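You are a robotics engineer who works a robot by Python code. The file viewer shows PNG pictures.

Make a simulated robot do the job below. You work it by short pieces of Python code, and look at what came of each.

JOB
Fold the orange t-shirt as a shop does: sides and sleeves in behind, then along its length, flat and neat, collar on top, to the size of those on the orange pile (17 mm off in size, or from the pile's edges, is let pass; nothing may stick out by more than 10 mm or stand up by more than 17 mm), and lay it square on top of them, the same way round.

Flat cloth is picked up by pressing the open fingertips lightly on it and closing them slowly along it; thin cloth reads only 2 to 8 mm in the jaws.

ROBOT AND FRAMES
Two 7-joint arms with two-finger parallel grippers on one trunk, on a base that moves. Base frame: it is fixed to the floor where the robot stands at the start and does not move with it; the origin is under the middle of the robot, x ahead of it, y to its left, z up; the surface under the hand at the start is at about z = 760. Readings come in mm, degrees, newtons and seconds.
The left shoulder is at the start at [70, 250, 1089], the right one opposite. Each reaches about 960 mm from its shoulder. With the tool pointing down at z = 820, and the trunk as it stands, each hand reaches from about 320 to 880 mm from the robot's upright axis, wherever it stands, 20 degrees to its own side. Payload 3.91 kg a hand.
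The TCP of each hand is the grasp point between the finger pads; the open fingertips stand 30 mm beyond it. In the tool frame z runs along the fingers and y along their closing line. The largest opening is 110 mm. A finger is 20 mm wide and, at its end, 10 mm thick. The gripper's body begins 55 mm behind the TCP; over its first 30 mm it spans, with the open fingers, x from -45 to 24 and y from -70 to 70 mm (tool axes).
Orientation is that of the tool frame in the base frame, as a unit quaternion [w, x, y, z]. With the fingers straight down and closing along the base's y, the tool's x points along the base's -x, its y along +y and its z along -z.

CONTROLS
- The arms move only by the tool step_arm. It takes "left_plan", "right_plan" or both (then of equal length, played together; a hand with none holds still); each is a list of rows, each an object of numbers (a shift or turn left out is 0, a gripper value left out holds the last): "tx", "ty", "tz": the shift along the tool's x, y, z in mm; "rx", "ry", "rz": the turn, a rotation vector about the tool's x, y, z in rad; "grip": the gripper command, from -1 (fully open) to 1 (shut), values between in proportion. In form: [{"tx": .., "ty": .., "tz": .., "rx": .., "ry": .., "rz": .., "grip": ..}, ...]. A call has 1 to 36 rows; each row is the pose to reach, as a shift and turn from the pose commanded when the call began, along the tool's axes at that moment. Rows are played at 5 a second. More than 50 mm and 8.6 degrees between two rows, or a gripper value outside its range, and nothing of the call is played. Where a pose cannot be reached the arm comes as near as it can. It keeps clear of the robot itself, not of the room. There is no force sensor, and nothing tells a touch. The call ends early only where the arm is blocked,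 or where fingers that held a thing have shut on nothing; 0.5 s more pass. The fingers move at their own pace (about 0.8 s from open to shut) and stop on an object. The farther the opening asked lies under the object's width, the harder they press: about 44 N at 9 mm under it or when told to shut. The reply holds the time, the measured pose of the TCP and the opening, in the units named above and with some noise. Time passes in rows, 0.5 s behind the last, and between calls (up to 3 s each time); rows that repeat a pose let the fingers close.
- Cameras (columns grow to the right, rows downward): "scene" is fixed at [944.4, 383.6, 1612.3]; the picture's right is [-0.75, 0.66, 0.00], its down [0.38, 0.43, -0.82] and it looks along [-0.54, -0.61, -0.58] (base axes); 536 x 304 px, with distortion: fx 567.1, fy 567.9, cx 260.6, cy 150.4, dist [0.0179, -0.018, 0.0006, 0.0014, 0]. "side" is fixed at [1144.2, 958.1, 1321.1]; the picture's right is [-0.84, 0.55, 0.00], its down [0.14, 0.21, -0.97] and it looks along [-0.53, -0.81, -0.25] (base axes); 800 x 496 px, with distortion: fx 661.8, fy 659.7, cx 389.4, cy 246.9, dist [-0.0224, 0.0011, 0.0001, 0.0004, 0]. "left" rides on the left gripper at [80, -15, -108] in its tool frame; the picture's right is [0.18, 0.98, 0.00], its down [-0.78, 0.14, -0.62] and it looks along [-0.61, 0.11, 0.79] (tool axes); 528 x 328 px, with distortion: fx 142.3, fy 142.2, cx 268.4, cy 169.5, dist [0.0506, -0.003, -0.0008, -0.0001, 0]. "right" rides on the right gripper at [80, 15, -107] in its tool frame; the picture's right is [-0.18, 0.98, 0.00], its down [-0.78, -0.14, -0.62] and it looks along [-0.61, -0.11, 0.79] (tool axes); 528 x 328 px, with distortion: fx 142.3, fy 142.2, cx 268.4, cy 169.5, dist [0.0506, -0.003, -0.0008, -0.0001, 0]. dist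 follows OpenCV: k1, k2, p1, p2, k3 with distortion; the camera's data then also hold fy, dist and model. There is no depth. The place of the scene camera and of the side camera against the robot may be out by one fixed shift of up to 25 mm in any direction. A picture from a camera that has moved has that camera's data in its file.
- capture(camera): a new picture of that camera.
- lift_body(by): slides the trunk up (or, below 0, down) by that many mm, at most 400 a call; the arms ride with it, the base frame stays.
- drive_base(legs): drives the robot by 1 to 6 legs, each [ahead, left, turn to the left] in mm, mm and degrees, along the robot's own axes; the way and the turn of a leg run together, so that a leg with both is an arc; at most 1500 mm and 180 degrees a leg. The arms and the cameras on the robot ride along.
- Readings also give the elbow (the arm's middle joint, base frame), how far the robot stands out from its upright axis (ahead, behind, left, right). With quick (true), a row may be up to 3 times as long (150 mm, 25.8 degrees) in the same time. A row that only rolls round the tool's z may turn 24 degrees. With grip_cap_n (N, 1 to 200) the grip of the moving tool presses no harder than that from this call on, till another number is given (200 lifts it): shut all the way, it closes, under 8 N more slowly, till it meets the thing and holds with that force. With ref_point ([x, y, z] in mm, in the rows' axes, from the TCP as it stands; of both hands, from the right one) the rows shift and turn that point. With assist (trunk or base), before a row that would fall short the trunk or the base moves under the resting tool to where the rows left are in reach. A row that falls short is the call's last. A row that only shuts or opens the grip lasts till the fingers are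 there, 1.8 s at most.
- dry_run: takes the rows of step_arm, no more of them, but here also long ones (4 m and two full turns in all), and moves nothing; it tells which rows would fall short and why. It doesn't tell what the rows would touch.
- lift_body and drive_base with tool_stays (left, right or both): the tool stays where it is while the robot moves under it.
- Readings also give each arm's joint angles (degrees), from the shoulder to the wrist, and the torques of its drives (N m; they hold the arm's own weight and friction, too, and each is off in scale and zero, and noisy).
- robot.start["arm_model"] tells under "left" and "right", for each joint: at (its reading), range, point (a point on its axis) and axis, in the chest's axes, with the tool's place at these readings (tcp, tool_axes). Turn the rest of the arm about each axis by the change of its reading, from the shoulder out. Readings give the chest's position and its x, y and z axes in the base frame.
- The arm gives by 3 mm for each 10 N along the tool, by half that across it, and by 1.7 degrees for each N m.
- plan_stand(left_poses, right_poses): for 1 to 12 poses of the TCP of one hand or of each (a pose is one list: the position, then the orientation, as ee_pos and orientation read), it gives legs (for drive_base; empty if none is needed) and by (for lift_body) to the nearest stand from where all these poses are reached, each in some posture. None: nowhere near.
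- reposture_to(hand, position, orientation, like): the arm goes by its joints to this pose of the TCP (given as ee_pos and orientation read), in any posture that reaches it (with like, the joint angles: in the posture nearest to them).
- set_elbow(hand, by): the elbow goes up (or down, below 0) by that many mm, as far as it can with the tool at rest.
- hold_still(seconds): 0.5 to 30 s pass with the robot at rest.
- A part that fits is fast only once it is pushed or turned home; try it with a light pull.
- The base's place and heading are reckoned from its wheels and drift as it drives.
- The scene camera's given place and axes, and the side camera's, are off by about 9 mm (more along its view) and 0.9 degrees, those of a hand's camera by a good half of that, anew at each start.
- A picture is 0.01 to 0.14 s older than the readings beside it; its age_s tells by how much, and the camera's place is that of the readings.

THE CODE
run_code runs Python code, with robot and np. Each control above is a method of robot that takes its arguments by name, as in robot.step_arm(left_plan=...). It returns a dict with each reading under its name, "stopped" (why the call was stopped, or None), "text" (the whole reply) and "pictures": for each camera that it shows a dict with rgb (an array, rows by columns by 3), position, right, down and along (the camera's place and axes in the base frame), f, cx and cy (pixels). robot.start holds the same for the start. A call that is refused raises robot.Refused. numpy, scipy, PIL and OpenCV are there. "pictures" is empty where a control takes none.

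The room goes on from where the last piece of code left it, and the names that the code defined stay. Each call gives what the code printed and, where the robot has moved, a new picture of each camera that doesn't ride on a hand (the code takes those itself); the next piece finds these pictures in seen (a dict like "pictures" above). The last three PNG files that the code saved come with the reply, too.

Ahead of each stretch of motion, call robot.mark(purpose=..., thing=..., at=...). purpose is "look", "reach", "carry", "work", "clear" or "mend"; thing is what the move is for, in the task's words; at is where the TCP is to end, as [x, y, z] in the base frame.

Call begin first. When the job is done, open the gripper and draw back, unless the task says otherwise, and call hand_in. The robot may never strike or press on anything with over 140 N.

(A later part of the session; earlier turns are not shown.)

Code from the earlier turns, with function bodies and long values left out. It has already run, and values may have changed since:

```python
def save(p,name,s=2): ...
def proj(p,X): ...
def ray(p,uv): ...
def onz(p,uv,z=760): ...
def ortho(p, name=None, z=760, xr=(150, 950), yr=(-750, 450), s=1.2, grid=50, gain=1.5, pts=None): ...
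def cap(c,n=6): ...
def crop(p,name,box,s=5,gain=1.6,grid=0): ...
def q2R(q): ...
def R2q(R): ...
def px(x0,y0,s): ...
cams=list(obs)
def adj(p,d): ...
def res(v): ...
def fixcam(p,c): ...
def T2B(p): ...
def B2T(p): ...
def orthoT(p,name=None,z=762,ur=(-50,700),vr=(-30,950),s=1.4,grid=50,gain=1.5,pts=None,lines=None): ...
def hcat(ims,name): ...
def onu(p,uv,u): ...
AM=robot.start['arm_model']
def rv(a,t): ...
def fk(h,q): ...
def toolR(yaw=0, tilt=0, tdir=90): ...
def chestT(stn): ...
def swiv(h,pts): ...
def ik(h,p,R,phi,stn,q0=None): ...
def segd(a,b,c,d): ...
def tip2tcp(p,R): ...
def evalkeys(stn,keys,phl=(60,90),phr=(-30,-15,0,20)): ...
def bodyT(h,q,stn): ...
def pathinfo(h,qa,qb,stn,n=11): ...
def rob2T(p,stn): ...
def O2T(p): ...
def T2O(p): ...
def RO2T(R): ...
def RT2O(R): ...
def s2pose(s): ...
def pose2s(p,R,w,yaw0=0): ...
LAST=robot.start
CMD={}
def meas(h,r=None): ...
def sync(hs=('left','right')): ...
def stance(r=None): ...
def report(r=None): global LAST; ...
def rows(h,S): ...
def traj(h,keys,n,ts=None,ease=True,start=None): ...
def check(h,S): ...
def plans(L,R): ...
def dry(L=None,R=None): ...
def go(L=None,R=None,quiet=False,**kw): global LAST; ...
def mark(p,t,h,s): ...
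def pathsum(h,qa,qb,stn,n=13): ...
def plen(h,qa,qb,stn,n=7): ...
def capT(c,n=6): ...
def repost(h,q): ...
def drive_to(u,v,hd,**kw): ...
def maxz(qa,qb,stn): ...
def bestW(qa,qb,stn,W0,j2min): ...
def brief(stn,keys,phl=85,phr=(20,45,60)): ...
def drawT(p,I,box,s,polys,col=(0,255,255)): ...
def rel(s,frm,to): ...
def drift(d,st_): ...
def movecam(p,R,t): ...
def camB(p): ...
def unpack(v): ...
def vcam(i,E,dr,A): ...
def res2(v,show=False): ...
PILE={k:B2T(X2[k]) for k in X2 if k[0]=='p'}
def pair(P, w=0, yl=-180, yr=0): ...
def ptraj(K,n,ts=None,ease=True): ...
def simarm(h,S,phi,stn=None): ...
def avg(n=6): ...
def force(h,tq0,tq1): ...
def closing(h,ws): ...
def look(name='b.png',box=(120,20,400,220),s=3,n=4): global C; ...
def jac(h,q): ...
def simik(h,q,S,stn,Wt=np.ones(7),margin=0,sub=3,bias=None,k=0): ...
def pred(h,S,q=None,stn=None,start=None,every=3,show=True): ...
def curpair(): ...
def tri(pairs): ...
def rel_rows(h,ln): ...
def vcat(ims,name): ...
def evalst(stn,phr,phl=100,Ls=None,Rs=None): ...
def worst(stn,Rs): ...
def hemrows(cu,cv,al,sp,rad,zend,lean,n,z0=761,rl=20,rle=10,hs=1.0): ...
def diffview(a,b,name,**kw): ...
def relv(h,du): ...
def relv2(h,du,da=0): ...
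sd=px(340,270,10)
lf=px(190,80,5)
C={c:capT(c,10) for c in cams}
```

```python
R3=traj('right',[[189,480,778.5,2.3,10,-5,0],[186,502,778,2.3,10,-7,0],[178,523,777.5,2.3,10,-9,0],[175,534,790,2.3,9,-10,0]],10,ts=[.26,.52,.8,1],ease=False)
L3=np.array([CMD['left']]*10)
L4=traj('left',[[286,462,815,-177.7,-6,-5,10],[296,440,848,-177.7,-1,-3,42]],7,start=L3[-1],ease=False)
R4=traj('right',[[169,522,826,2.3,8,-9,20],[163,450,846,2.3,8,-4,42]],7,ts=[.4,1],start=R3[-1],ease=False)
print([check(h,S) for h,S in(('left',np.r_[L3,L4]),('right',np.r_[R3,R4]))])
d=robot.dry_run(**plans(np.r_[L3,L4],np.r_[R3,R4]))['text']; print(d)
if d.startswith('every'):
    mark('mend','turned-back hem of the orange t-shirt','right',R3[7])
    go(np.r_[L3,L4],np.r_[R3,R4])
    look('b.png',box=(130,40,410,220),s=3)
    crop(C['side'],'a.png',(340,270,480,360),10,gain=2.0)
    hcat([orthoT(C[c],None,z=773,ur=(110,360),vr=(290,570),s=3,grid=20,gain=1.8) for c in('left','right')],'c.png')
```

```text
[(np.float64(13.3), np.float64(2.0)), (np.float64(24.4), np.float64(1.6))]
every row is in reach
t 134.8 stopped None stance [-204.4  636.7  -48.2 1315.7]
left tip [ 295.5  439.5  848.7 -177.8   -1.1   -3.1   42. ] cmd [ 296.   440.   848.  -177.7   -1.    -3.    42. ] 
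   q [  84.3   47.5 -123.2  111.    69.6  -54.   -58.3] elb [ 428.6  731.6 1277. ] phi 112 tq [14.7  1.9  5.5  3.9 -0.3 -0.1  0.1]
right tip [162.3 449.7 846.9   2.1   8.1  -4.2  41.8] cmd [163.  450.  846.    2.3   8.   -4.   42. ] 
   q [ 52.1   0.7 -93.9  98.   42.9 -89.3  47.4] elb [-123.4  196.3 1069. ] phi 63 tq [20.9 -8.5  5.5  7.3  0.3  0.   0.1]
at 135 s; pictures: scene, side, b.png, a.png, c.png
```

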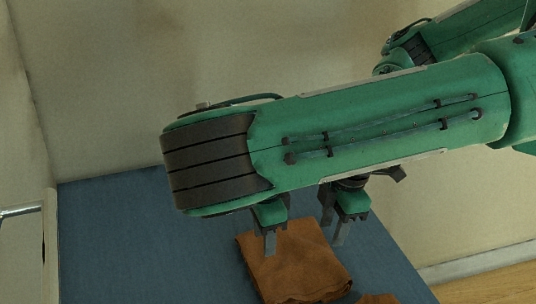

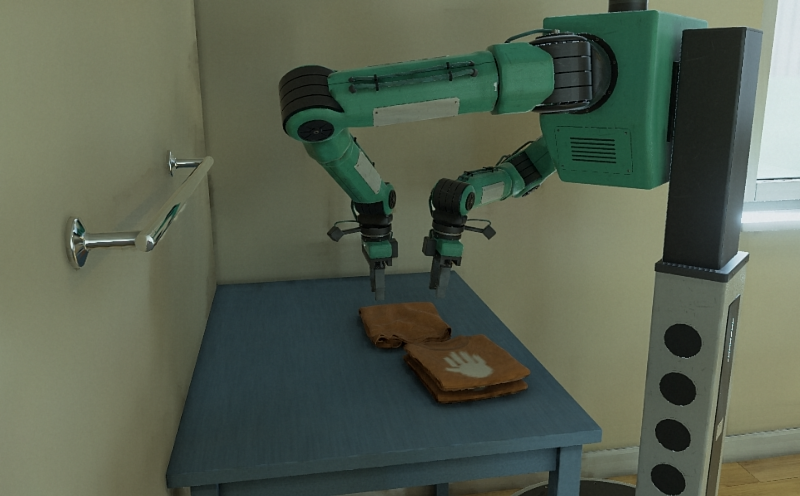

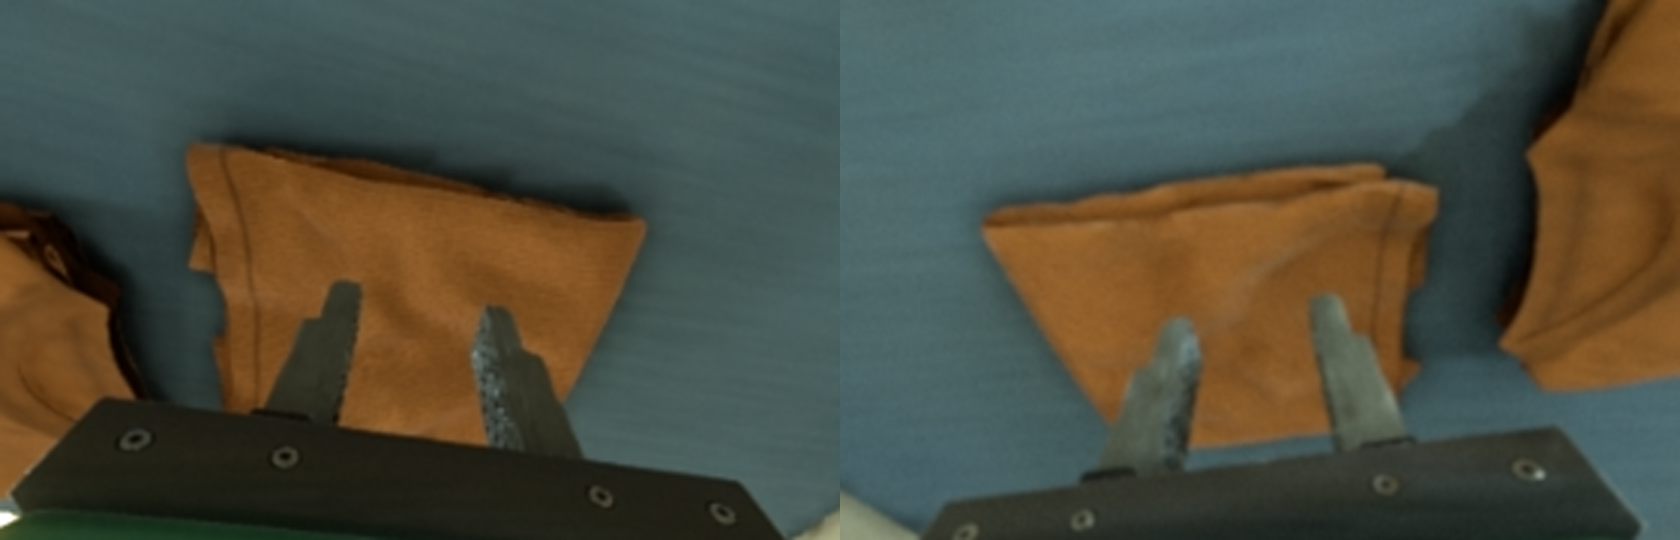

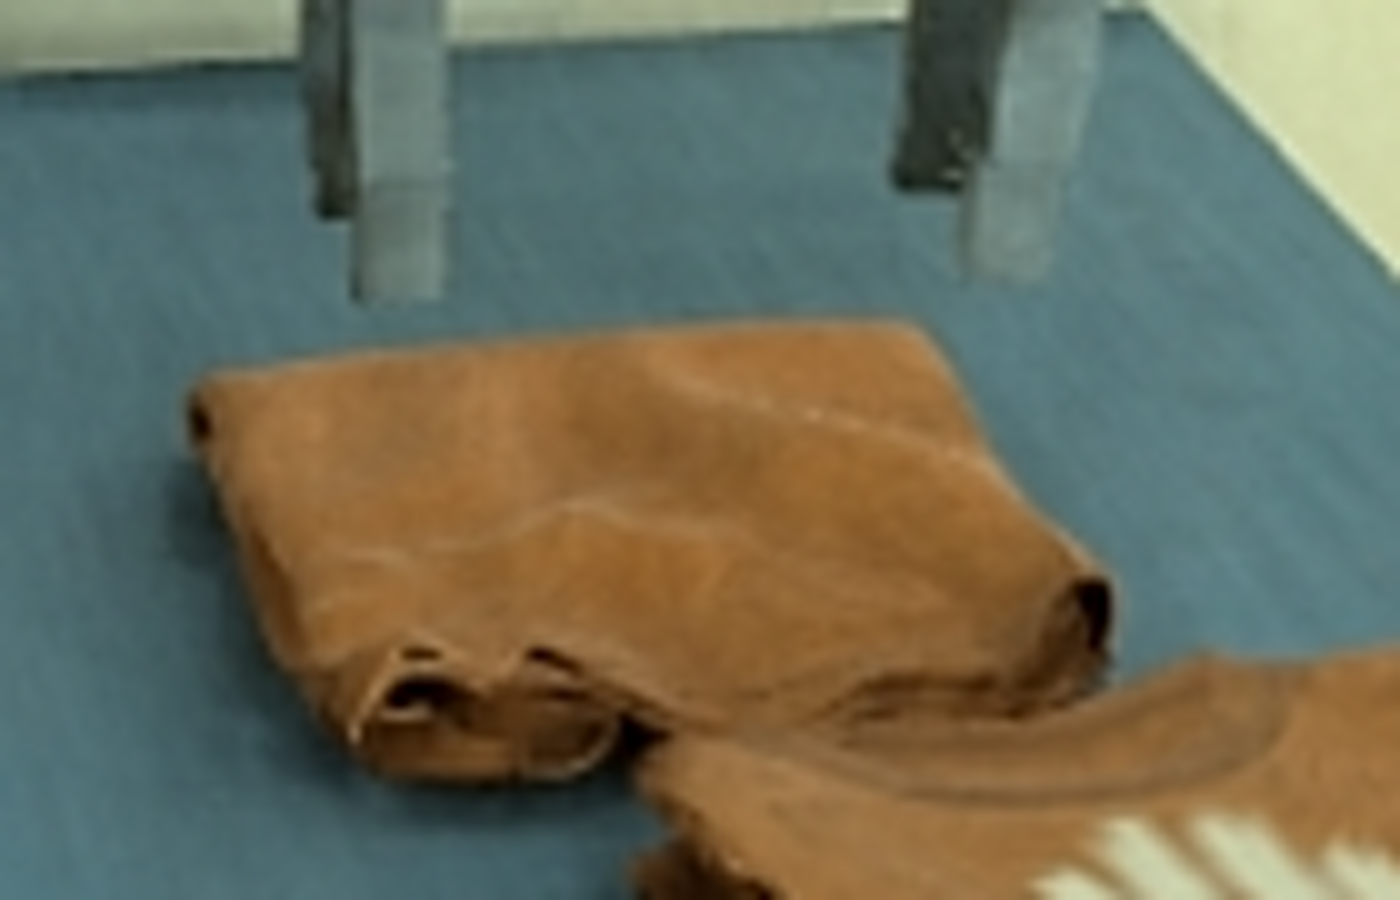

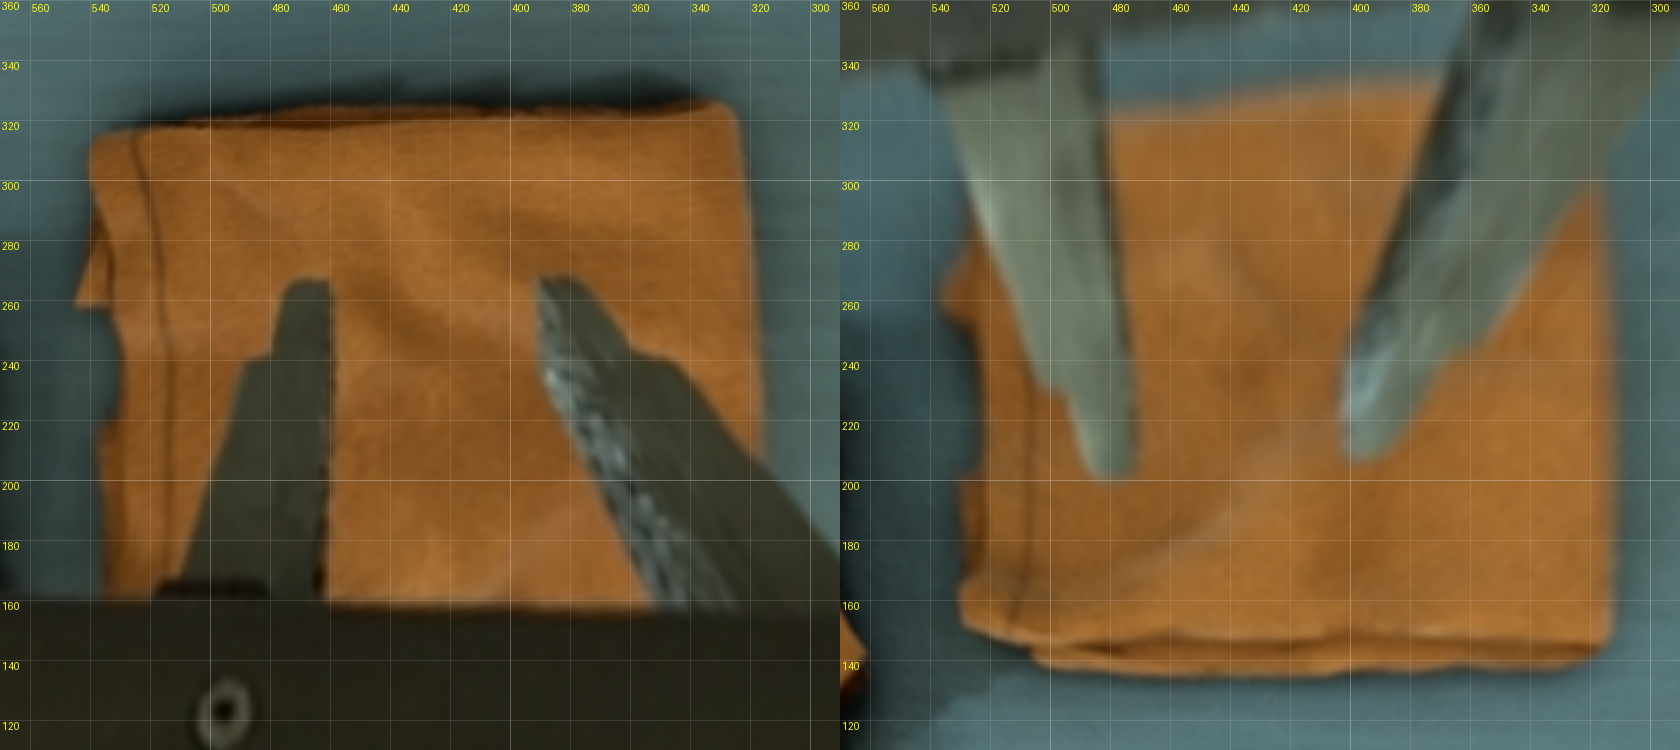

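```python
def noserows(P,w=0,kl=0,kr=0):
    # rows [cu,cv,z,alpha,lean(+ toward axis),span]
    L=[];R=[]
    for i,(cu,cv,z,al,ln,sp) in enumerate(P):
        a=np.radians(al); c=np.array([np.cos(a),np.sin(a)]); f=np.array([c[1],-c[0]]); m=np.array([cu,cv])
        k1=kl[i] if np.ndim(kl) else kl; k2=kr[i] if np.ndim(kr) else kr; ww=w[i] if np.ndim(w) else w
        L.append([*(m+f*sp/2),z,al-270,*(c*ln+f*k1),ww]); R.append([*(m-f*sp/2),z,al-90,*(c*ln+f*k2),ww])
    return np.array(L),np.array(R)
KK=np.array([[235,345,772,93,22,134],[232,370,850,93,20,134],[222,430,925,94,10,134],[205,510,962,97,0,134],[185,600,960,99.5,-10,134],[168,680,915,99.5,-22,134],[155,735,850,99.5,-32,134],[150,752,815,99.5,-35,134],[143,795,815,99.5,-20,134]],float)
PP=np.r_[KK[:1],ptraj(KK,24,ease=False)]
Lh,Rh=noserows(PP)
import time,itertools
def ev1(h,S,stn,phi):
    p,R=s2pose(S[0]); q0=np.array([75,10,-100,60,80,-65,-100.] if h=='left' else [50,10,-80,80,60,-75,25.])
    q,ok,Pp=ik(h,p,R,phi,stn,q0)
    if not ok: return None
    Q=np.r_[[q],simik(h,q,S,stn,sub=2)]; lim=np.array(AM[h]['range']); B=[bodyT(h,q,stn) for q in Q]
    return Q,B,np.minimum(Q-lim[:,0],lim[:,1]-Q).min(0)
t0=time.time(); res=[]
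print(np.array(AM['right']['range']).T, np.array(AM['left']['range']).T)
for u,v,hd,z in itertools.product((-250,-330,-410),(520,600,680,760),(-45,-30,-15),(1315,)):
    stn=(u,v,hd,z)
    if np.hypot(u-17,max(0,857-v))<305: continue
    for phi in (35,55,75):
        o=ev1('right',Rh,stn,phi)
        if o is None: continue
        Q,B,m=o; res.append((stn,phi,min(b[2][3,1] for b in B),Q[:,1].min(),m))
print(time.time()-t0)
for r in sorted(res,key=lambda r:-min((r[2]-115)/3,r[3]+15,r[4][[0,2,3,4,5,6]].min()-3))[:15]: print(r[0],r[1],round(r[2]),round(r[3]),r[4].round())
```

```text
[[ -66.  -23. -147.    2. -164. -115. -172.]
 [ 170.  147.  147.  144.  164.  115.  172.]] [[ -66.  -23. -147.    2. -164. -115. -172.]
 [ 170.  147.  147.  144.  164.  115.  172.]]
8.635129451751709
(-410, 760, -15, 1315) 75 213 -16 [102.   7.  42.  49.  77.   9. 109.]
(-410, 760, -15, 1315) 55 251 -14 [111.   9.  57.  49.  94.  -0. 118.]
(-330, 760, -15, 1315) 75 182 -11 [109.  12.  45.  34.  82.  -0. 102.]
(-330, 760, -30, 1315) 55 251 -23 [109.  -0.  45.  46.  95.  -1. 116.]
(-330, 680, -15, 1315) 75 121 -23 [107.  -0.  40.  37.  84.   3.  99.]
(-250, 680, -15, 1315) 75 99 -20 [100.   3.  42.  23.  90.  -6.  93.]
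(-410, 760, -15, 1315) 35 308 -16 [102.   7.  70.  49. 112.  -7. 128.]
(-330, 680, -15, 1315) 55 168 -22 [ 98.   1.  53.  37.  98.  -7. 109.]
(-330, 760, -30, 1315) 35 312 -22 [ 97.   1.  57.  46. 112.  -8. 127.]
(-330, 760, -15, 1315) 55 229 -10 [ 98.  13.  58.  34.  97.  -9. 113.]
(-330, 760, -30, 1315) 75 211 -27 [ 99.  -4.  32.  46.  78.  10. 106.]
(-410, 680, -15, 1315) 55 193 -28 [109.  -5.  53.  45.  95.   2. 116.]
(-410, 680, -15, 1315) 35 252 -28 [102.  -5.  66.  45. 112.  -6. 124.]
(-410, 680, -15, 1315) 75 156 -29 [100.  -6.  38.  45.  79.  11. 108.]
(-250, 680, -30, 1315) 55 170 -30 [103.  -7.  38.  34.  98.  -7. 106.]
at 135 s; pictures: none, as the robot has not moved
```

```python
t0=time.time(); res=[]
for u,v,hd,z in itertools.product((-320,-370,-420),(760,810,860),(-25,-15,-5),(1260,1315)):
    stn=(u,v,hd,z)
    if np.hypot(u-17,max(0,857-v))<305: continue
    for phi in (60,75,90):
        o=ev1('right',Rh,stn,phi)
        if o is None: continue
        Q,B,m=o; res.append((stn,phi,min(b[2][3,1] for b in B),Q[:,1].min(),m,Q[0]))
print(time.time()-t0)
best=sorted(res,key=lambda r:-min((r[2]-115)/3,r[3]+15,r[4][[0,2,3,4,5,6]].min()-3))[:16]
for r in best:
    s=''
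    for pl in (60,85,110):
        o=ev1('left',Lh,r[0],pl)
        s+=f" | L{pl} "+('no' if o is None else f"{o[2].min():.0f}(j{o[2].argmin()+1}) eu {max(b[2][3,0] for b in o[1]):.0f}")
    print(r[0],r[1],round(r[2]),round(r[3]),r[4].round(),'j4',round(r[5][3]),s)
```

```text
13.238216400146484
(-420, 860, -15, 1260) 90 276 -3 [ 85.  20.  35.  38.  60.  15. 104.] j4 40  | L60 no | L85 no | L110 no
(-420, 860, -15, 1315) 90 284 -5 [ 89.  18.  33.  22.  59.  19. 105.] j4 24  | L60 no | L85 no | L110 no
(-370, 860, -15, 1315) 90 260 -1 [ 95.  22.  37.  39.  63.  12. 101.] j4 47  | L60 no | L85 no | L110 no
(-420, 760, -5, 1315) 90 187 -5 [ 97.  18.  41.  42.  66.  11. 101.] j4 60  | L60 no | L85 no | L110 no
(-420, 810, -5, 1315) 90 225 2 [ 99.  25.  43.  41.  64.  10. 102.] j4 53  | L60 no | L85 no | L110 no
(-370, 810, -15, 1260) 90 210 -7 [89. 16. 36. 37. 65. 10. 97.] j4 64  | L60 no | L85 no | L110 no
(-420, 860, -5, 1315) 90 266 9 [100.  32.  45.  39.  63.  10. 104.] j4 44  | L60 no | L85 no | L110 no
(-370, 810, -15, 1315) 90 219 -8 [94. 15. 35. 40. 65. 13. 99.] j4 55  | L60 no | L85 no | L110 no
(-420, 860, -15, 1315) 75 294 -2 [102.  21.  46.  22.  73.  10. 112.] j4 24  | L60 no | L85 no | L110 no
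(-370, 860, -15, 1260) 90 252 0 [90. 23. 38. 36. 63.  9. 99.] j4 56  | L60 no | L85 no | L110 no
(-420, 810, -15, 1315) 75 256 -9 [102.  14.  44.  37.  75.  10. 111.] j4 39  | L60 no | L85 no | L110 no
(-420, 760, -5, 1260) 90 176 -4 [92. 19. 41. 40. 66.  8. 99.] j4 68  | L60 no | L85 no | L110 no
(-320, 860, -25, 1260) 90 252 -10 [86. 13. 31. 35. 63. 12. 97.] j4 57  | L60 no | L85 no | L110 no
(-370, 860, -25, 1315) 75 294 -10 [ 99.  13.  39.  25.  74.  10. 111.] j4 27  | L60 no | L85 no | L110 no
(-320, 860, -25, 1315) 90 259 -10 [91. 13. 30. 38. 63. 14. 99.] j4 48  | L60 no | L85 no | L110 no
(-420, 810, -15, 1260) 90 235 -10 [ 85.  13.  33.  47.  61.  16. 103.] j4 49  | L60 no | L85 no | L110 no
at 135 s; pictures: none, as the robot has not moved
```

```python
def scoop(h,edge,al,ws,lams,zs,k=0):
    # rows keeping the inner pad edge at edge=(u,v), commanded height zs
    a=np.radians(al); c=np.array([np.cos(a),np.sin(a)]); f=np.array([c[1],-c[0]]); S=[]
    for w,l,z in zip(ws,lams,zs):
        we=max(w,7); t=np.radians(l); m=np.array(edge)-c*we/2*np.cos(t)
        S.append([*m,z-we/2*np.sin(t),al-(270 if h=='left' else 90),*(c*l+f*k),w])
    return np.array(S)
AL=93
hl=scoop('left',(300,354),AL,[39],[8],[806])[0]; hr=scoop('right',(166,345),AL,[39],[8],[806])[0]
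L5=traj('left',[[299,375,842,-177.3,-.5,3,40],hl],9,ts=[.5,1]); R5=traj('right',[[165,370,840,2.7,4,3,40],hr],9,ts=[.5,1])
ws=[39,39,35,31,27,23,19,15,11,7,0,0]; lams=[8,10,11.5,13,14.5,16,18,20,22,24,24,24]; zs=[785]+[767.5]*11
Ls=scoop('left',(300,354),AL,ws,lams,zs); Rs=scoop('right',(166,345),AL,ws,lams,zs)
K=np.array([[233,346,766,93,24,134],[232,360,815,93,28,134],[228,400,880,93,22,134],[220,455,935,94,10,134],[208,500,962,96,0,134]],float)
Lu,Ru=noserows(ptraj(K,14))
pred('right',np.r_[R5,Rs,Ru],every=3); pred('left',np.r_[L5,Ls,Lu],every=6)
dry(np.r_[L5,Ls,Lu],np.r_[R5,Rs,Ru])
```

```text
r 0 [163. 437. 846.   2.   7.  -3.] [ 52.   2. -93.  98.  45. -88.  45.] phi 63 elb [-128.  184. 1073.] gv 370
r 3 [165. 379. 841.   3.   5.   2.] [ 54.   8. -89.  95.  53. -84.  36.] phi 66 elb [-155.  153. 1082.] gv 301
r 6 [166. 337. 820.   3.   1.   7.] [ 54.  10. -87.  88.  60. -81.  26.] phi 67 elb [-168.  143. 1084.] gv 246
r 9 [167. 326. 782.   3.  -0.   8.] [ 52.  10. -87.  81.  61. -78.  21.] phi 67 elb [-169.  152. 1073.] gv 229
r 12 [167. 330. 764.   3.  -1.  13.] [ 50.  10. -86.  78.  65. -76.  16.] phi 66 elb [-174.  159. 1062.] gv 215
r 15 [166. 336. 765.   3.  -1.  18.] [ 49.  10. -84.  76.  69. -75.  13.] phi 65 elb [-178.  161. 1058.] gv 202
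r 18 [166. 342. 766.   3.  -1.  24.] [ 48.  10. -81.  74.  74. -75.   8.] phi 63 elb [-182.  164. 1052.] gv 187
r 21 [166. 343. 773.   3.  -1.  25.] [ 48.  10. -81.  74.  75. -75.   8.] phi 63 elb [-183.  162. 1053.] gv 184
r 24 [165. 355. 812.   3.  -1.  28.] [ 49.  11. -79.  79.  78. -78.  11.] phi 62 elb [-186.  154. 1060.] gv 187
r 27 [161. 396. 880.   3.  -1.  22.] [ 53.  10. -80.  92.  74. -83.  26.] phi 62 elb [-167.  145. 1082.] gv 248
r 30 [153. 453. 937.   4.  -1.   9.] [ 59.   3. -85. 101.  67. -92.  43.] phi 64 elb [-113.  162. 1112.] gv 351
r 33 [144. 487. 959.   6.  -0.   1.] [ 62.  -3. -88. 104.  64. -99.  51.] phi 66 elb [ -76.  186. 1129.] gv 410
r 34 [141. 493. 962.   6.   0.   0.] [  62.   -5.  -89.  104.   64. -100.   52.] phi 66 elb [ -70.  191. 1132.] gv 420
right min elbow v 143 min hand v 181 limit margins [108.  18.  54.  40.  86.  15. 120.] end phi 66
l 0 [ 296.  430.  848. -178.   -1.   -2.] [  84.   45. -123.  109.   72.  -55.  -59.] phi 112 elb [ 427.  718. 1278.] gv 360
l 6 [ 300.  346.  821. -177.   -0.    6.] [  81.   29. -120.   89.   85.  -62.  -66.] phi 111 elb [ 399.  610. 1254.] gv 256
l 12 [ 301.  339.  764. -177.   -1.   13.] [  75.   22. -121.   76.   89.  -64.  -72.] phi 112 elb [ 372.  572. 1212.] gv 224
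l 18 [ 300.  351.  766. -177.   -1.   24.] [  74.   18. -121.   69.   95.  -75.  -76.] phi 113 elb [ 354.  546. 1203.] gv 196
l 24 [ 299.  362.  812. -177.   -1.   28.] [  78.   19. -121.   74.   97.  -81.  -75.] phi 114 elb [ 366.  551. 1231.] gv 194
l 30 [ 286.  462.  937. -176.   -1.    9.] [  94.   47. -122.  116.   85.  -71.  -59.] phi 110 elb [ 429.  723. 1328.] gv 361
l 34 [ 275.  507.  962. -174.    0.    0.] [  97.   59. -123.  129.   76.  -67.  -54.] phi 107 elb [ 425.  811. 1334.] gv 432
left min elbow v 542 min hand v 188 limit margins [73. 40. 24. 15. 67. 34. 96.] end phi 107
[(np.float64(31.5), np.float64(4.7)), (np.float64(31.0), np.float64(4.7))] every row is in reach
at 135 s; pictures: scene, side
```

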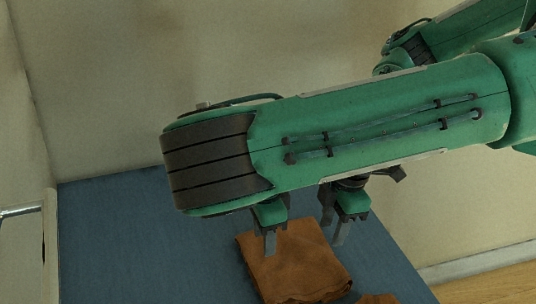

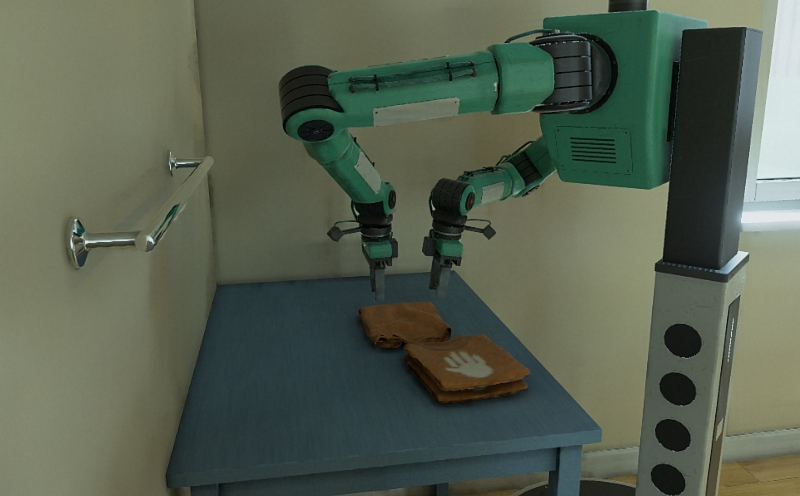

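```python
mark('reach','fold end of the orange t-shirt','right',Rs[1])
go(L5,R5)
TQ0={h:np.array(LAST[h+'_joint torques']) for h in('left','right')}
look('b.png',box=(180,70,370,200),s=5)
hcat([orthoT(C[c],None,z=771,ur=(110,360),vr=(280,560),s=3,grid=20,gain=1.8) for c in('left','right')],'c.png')
```

```text
t 137.1 stopped None stance [-204.4  636.7  -48.2 1314.6]
left tip [ 299.8  334.2  803.9 -177.2   -0.2    7.8   38.9] cmd [ 301.   334.7  803.3 -177.    -0.4    8.    39. ] 
   q [  79.5   26.8 -119.8   84.9   85.4  -62.2  -67.3] elb [ 390.8  595.8 1238.9] phi 111 tq [17.8  0.4  5.7  1.4 -0.3 -0.2 -0.1]
right tip [166.6 325.6 803.7   2.8  -0.3   7.9  38.9] cmd [167.  325.7 803.3   3.   -0.4   8.   39. ] 
   q [ 53.2  10.2 -86.4  84.2  61.3 -80.1  22.7] elb [-170.3  149.7 1077.9] phi 67 tq [25.  -5.   5.9  6.7  0.6 -0.   0. ]
at 137 s; pictures: scene, side, b.png, c.png
```

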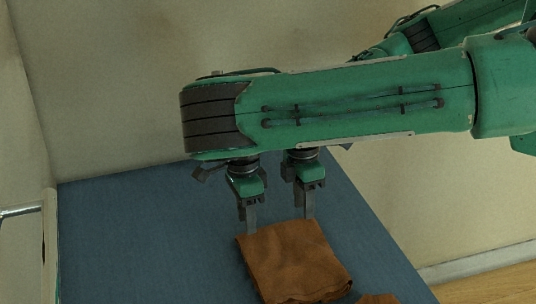

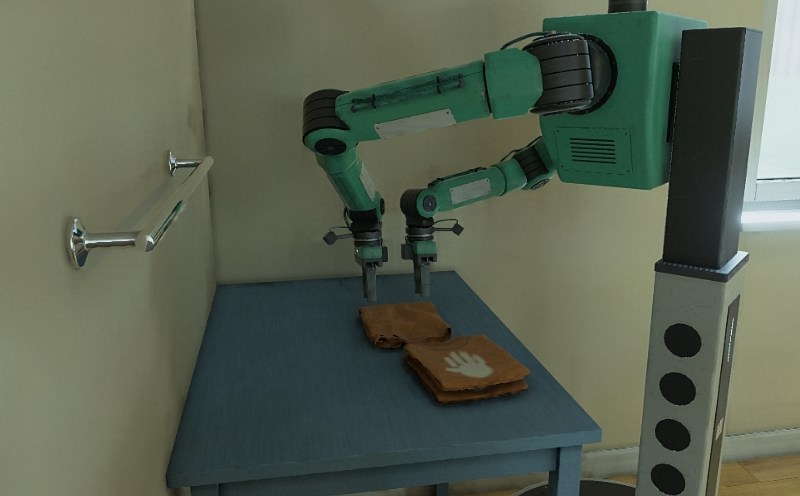

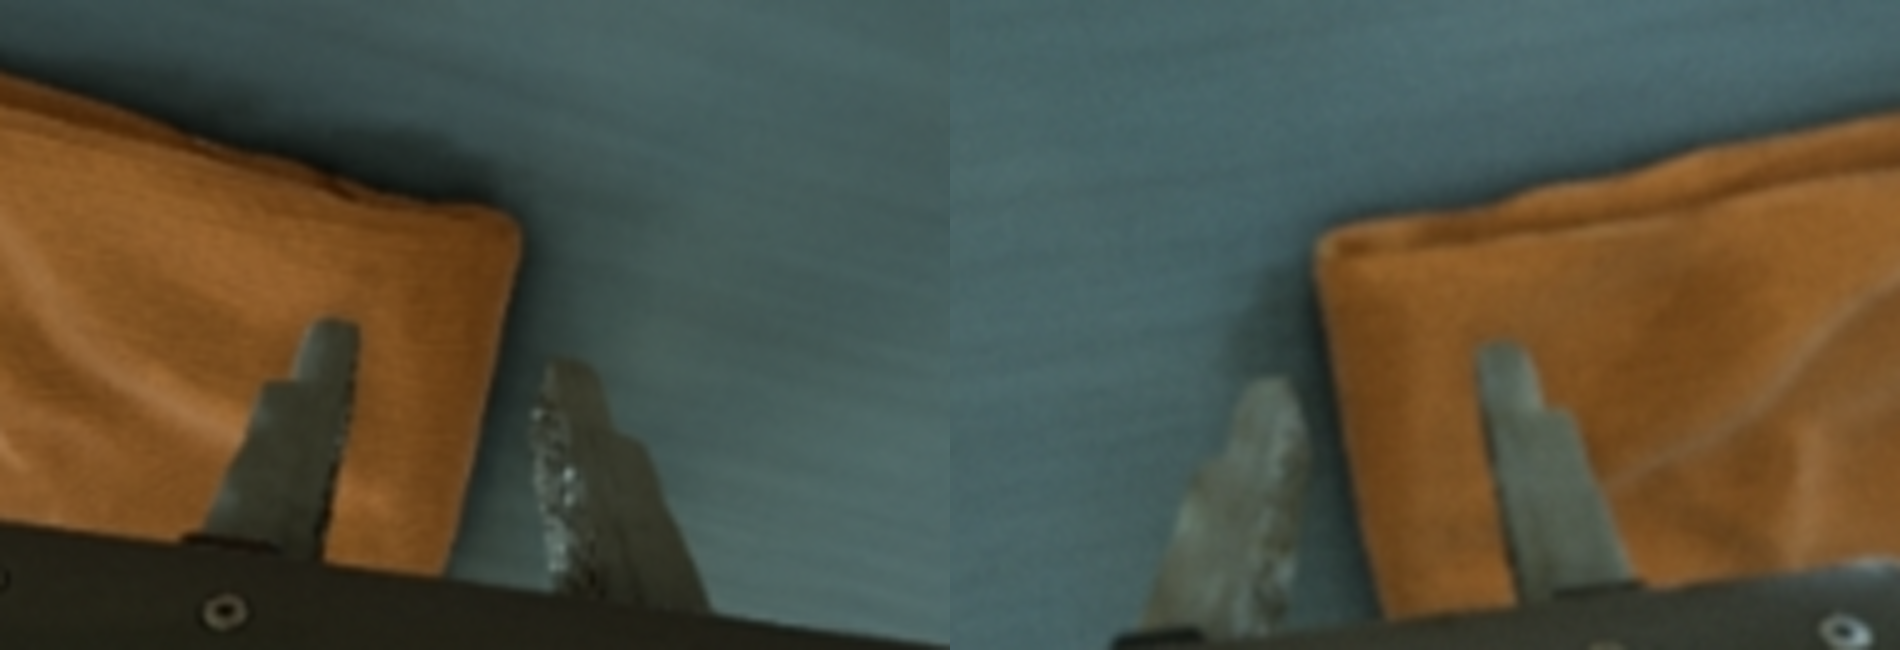

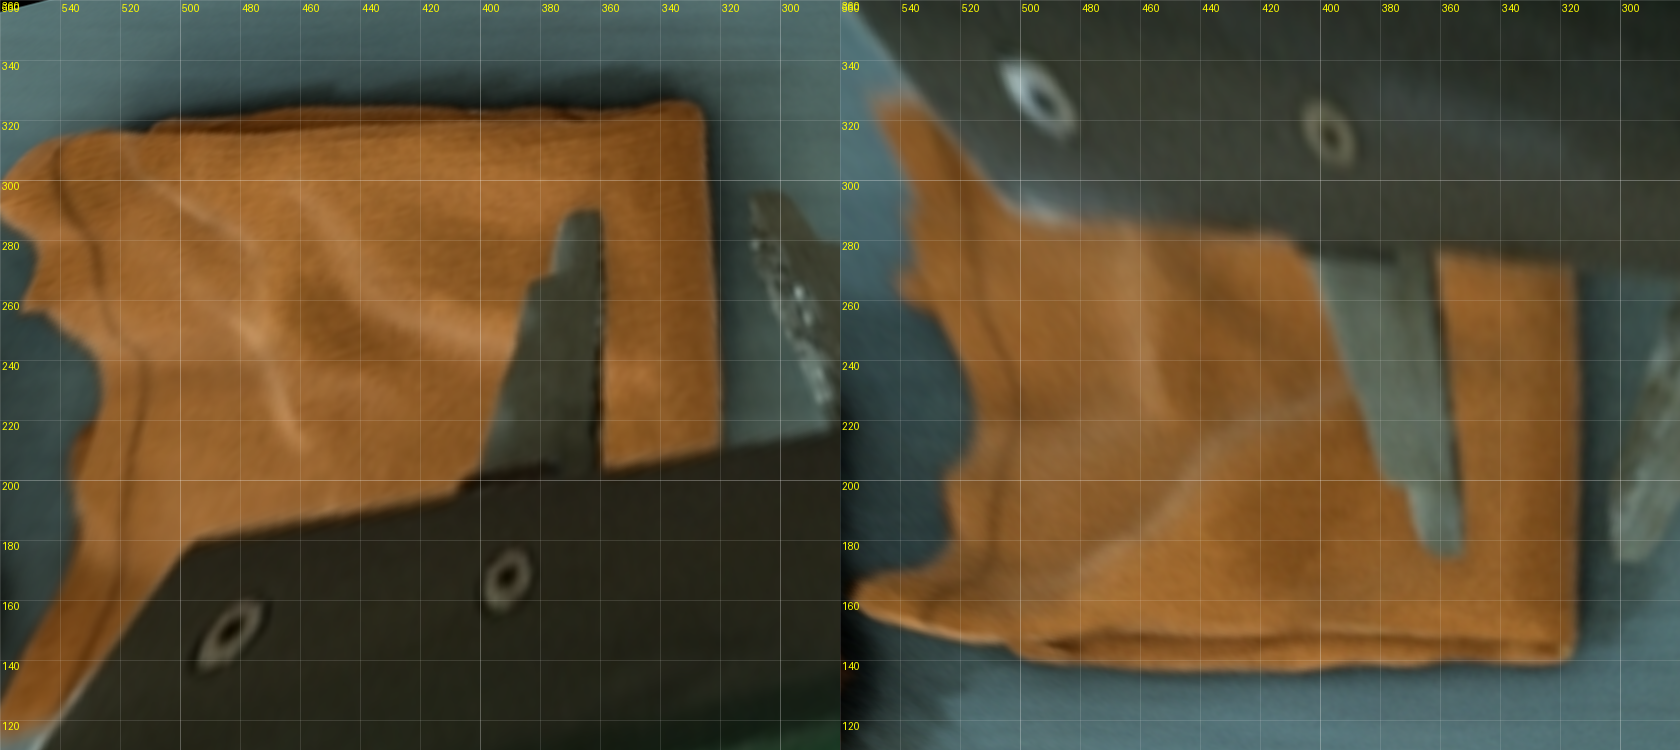

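```python
EL=(301,356); ER=(164.5,346.5)
dl=scoop('left',EL,AL,[39],[8],[768])[0]; dr=scoop('right',ER,AL,[39],[8],[768])[0]
L6=traj('left',[dl],6); R6=traj('right',[dr],6)
go(L6,R6)
for h in('left','right'): print(h,force(h,TQ0[h],LAST[h+'_joint torques']))
look('b.png',box=(200,80,350,190),s=6)
```

```text
t 138.7 stopped None stance [-204.4  636.7  -48.2 1314.9]
left tip [ 301.1  335.9  767.4 -177.3   -0.2    7.9   39.1] cmd [ 302.   336.7  765.3 -177.    -0.4    8.    39. ] 
   q [  75.5   25.3 -119.7   80.3   84.1  -60.2  -68.9] elb [ 382.5  590.  1213.1] phi 111 tq [16.8  0.5  4.3  1.8 -0.3 -0.2 -0.1]
right tip [164.9 327.2 766.5   2.8  -0.1   8.   38.9] cmd [165.5 327.2 765.3   3.   -0.4   8.   39. ] 
   q [ 50.7   9.2 -87.5  79.9  59.4 -76.8  20.5] elb [-172.1  161.9 1064.1] phi 67 tq [23.  -3.7  5.2  6.8  0.6  0.1  0. ]
left [ 0.4 -1.2  1.3]
right [ 2.2 -0.3  1.8]
at 139 s; pictures: scene, side, b.png
```

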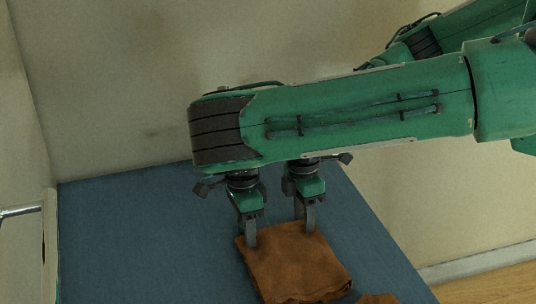

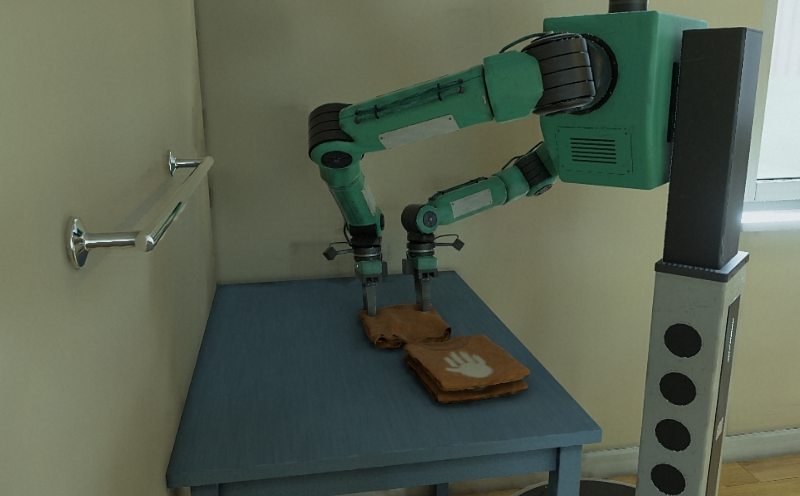

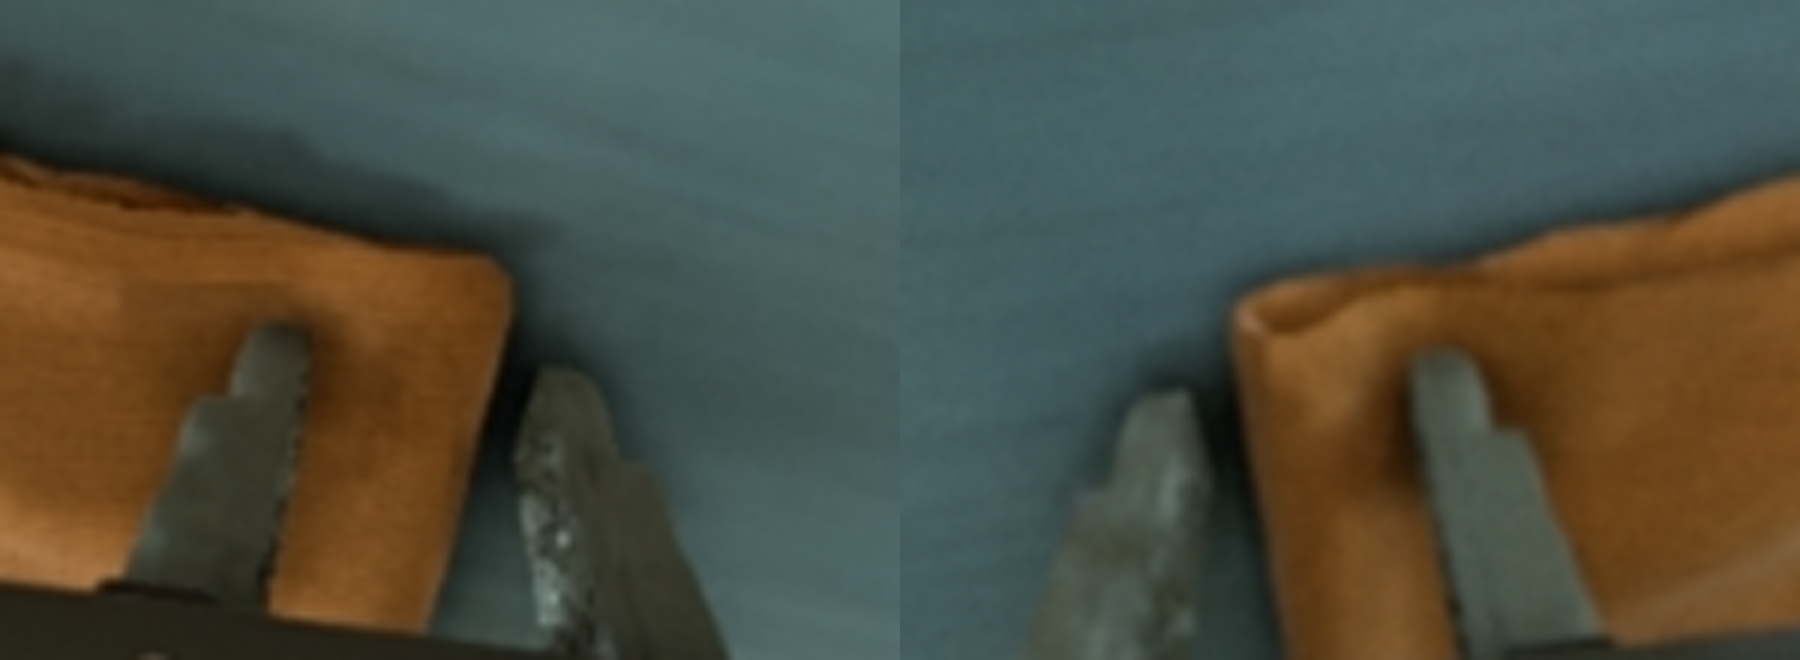

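```python
ws=[39,35,31,27,23,19,15,11,7,0,0]; lams=[9,10,11.3,12.6,14.2,16.2,18.8,22,25,26,26]
Ls=scoop('left',EL,AL,ws,lams,[767]*11); Rs=scoop('right',ER,AL,ws,lams,[766.3]*11)
mark('reach','fold end of the orange t-shirt','right',Rs[-1])
go(Ls,Rs)
for h in('left','right'): print(h,force(h,TQ0[h],LAST[h+'_joint torques']))
look('b.png',box=(200,80,350,190),s=6)
crop(C['side'],'a.png',(340,270,480,360),10,gain=2.0)
crop(C['scene'],'c.png',(215,190,375,304),8,gain=2.0)
```

```text
t 141.1 stopped None stance [-204.5  636.8  -48.2 1316.2]
left tip [ 299.9  351.   768.8 -177.    -1.2   25.8    6.1] cmd [ 301.2  352.9  765.5 -177.    -1.4   26.     0. ] 
   q [  73.9   17.2 -120.7   67.4   95.   -76.6  -76.4] elb [ 351.8  543.8 1199. ] phi 113 tq [16.2 -0.3  3.   1.6 -0.3 -0.1  0. ]
right tip [164.2 343.2 767.8   3.2  -1.4  25.8   7.2] cmd [164.7 343.4 764.8   3.   -1.4  26.    0. ] 
   q [ 47.5  10.  -80.9  73.4  75.5 -74.6   6.4] elb [-185.1  167.5 1051.1] phi 63 tq [21.7 -3.   3.9  6.5  0.4  0.2  0.1]
left [ 0.4 -1.1  3.4]
right [ 3.1 -0.8  4. ]
at 141 s; pictures: scene, side, b.png, a.png, c.png
```

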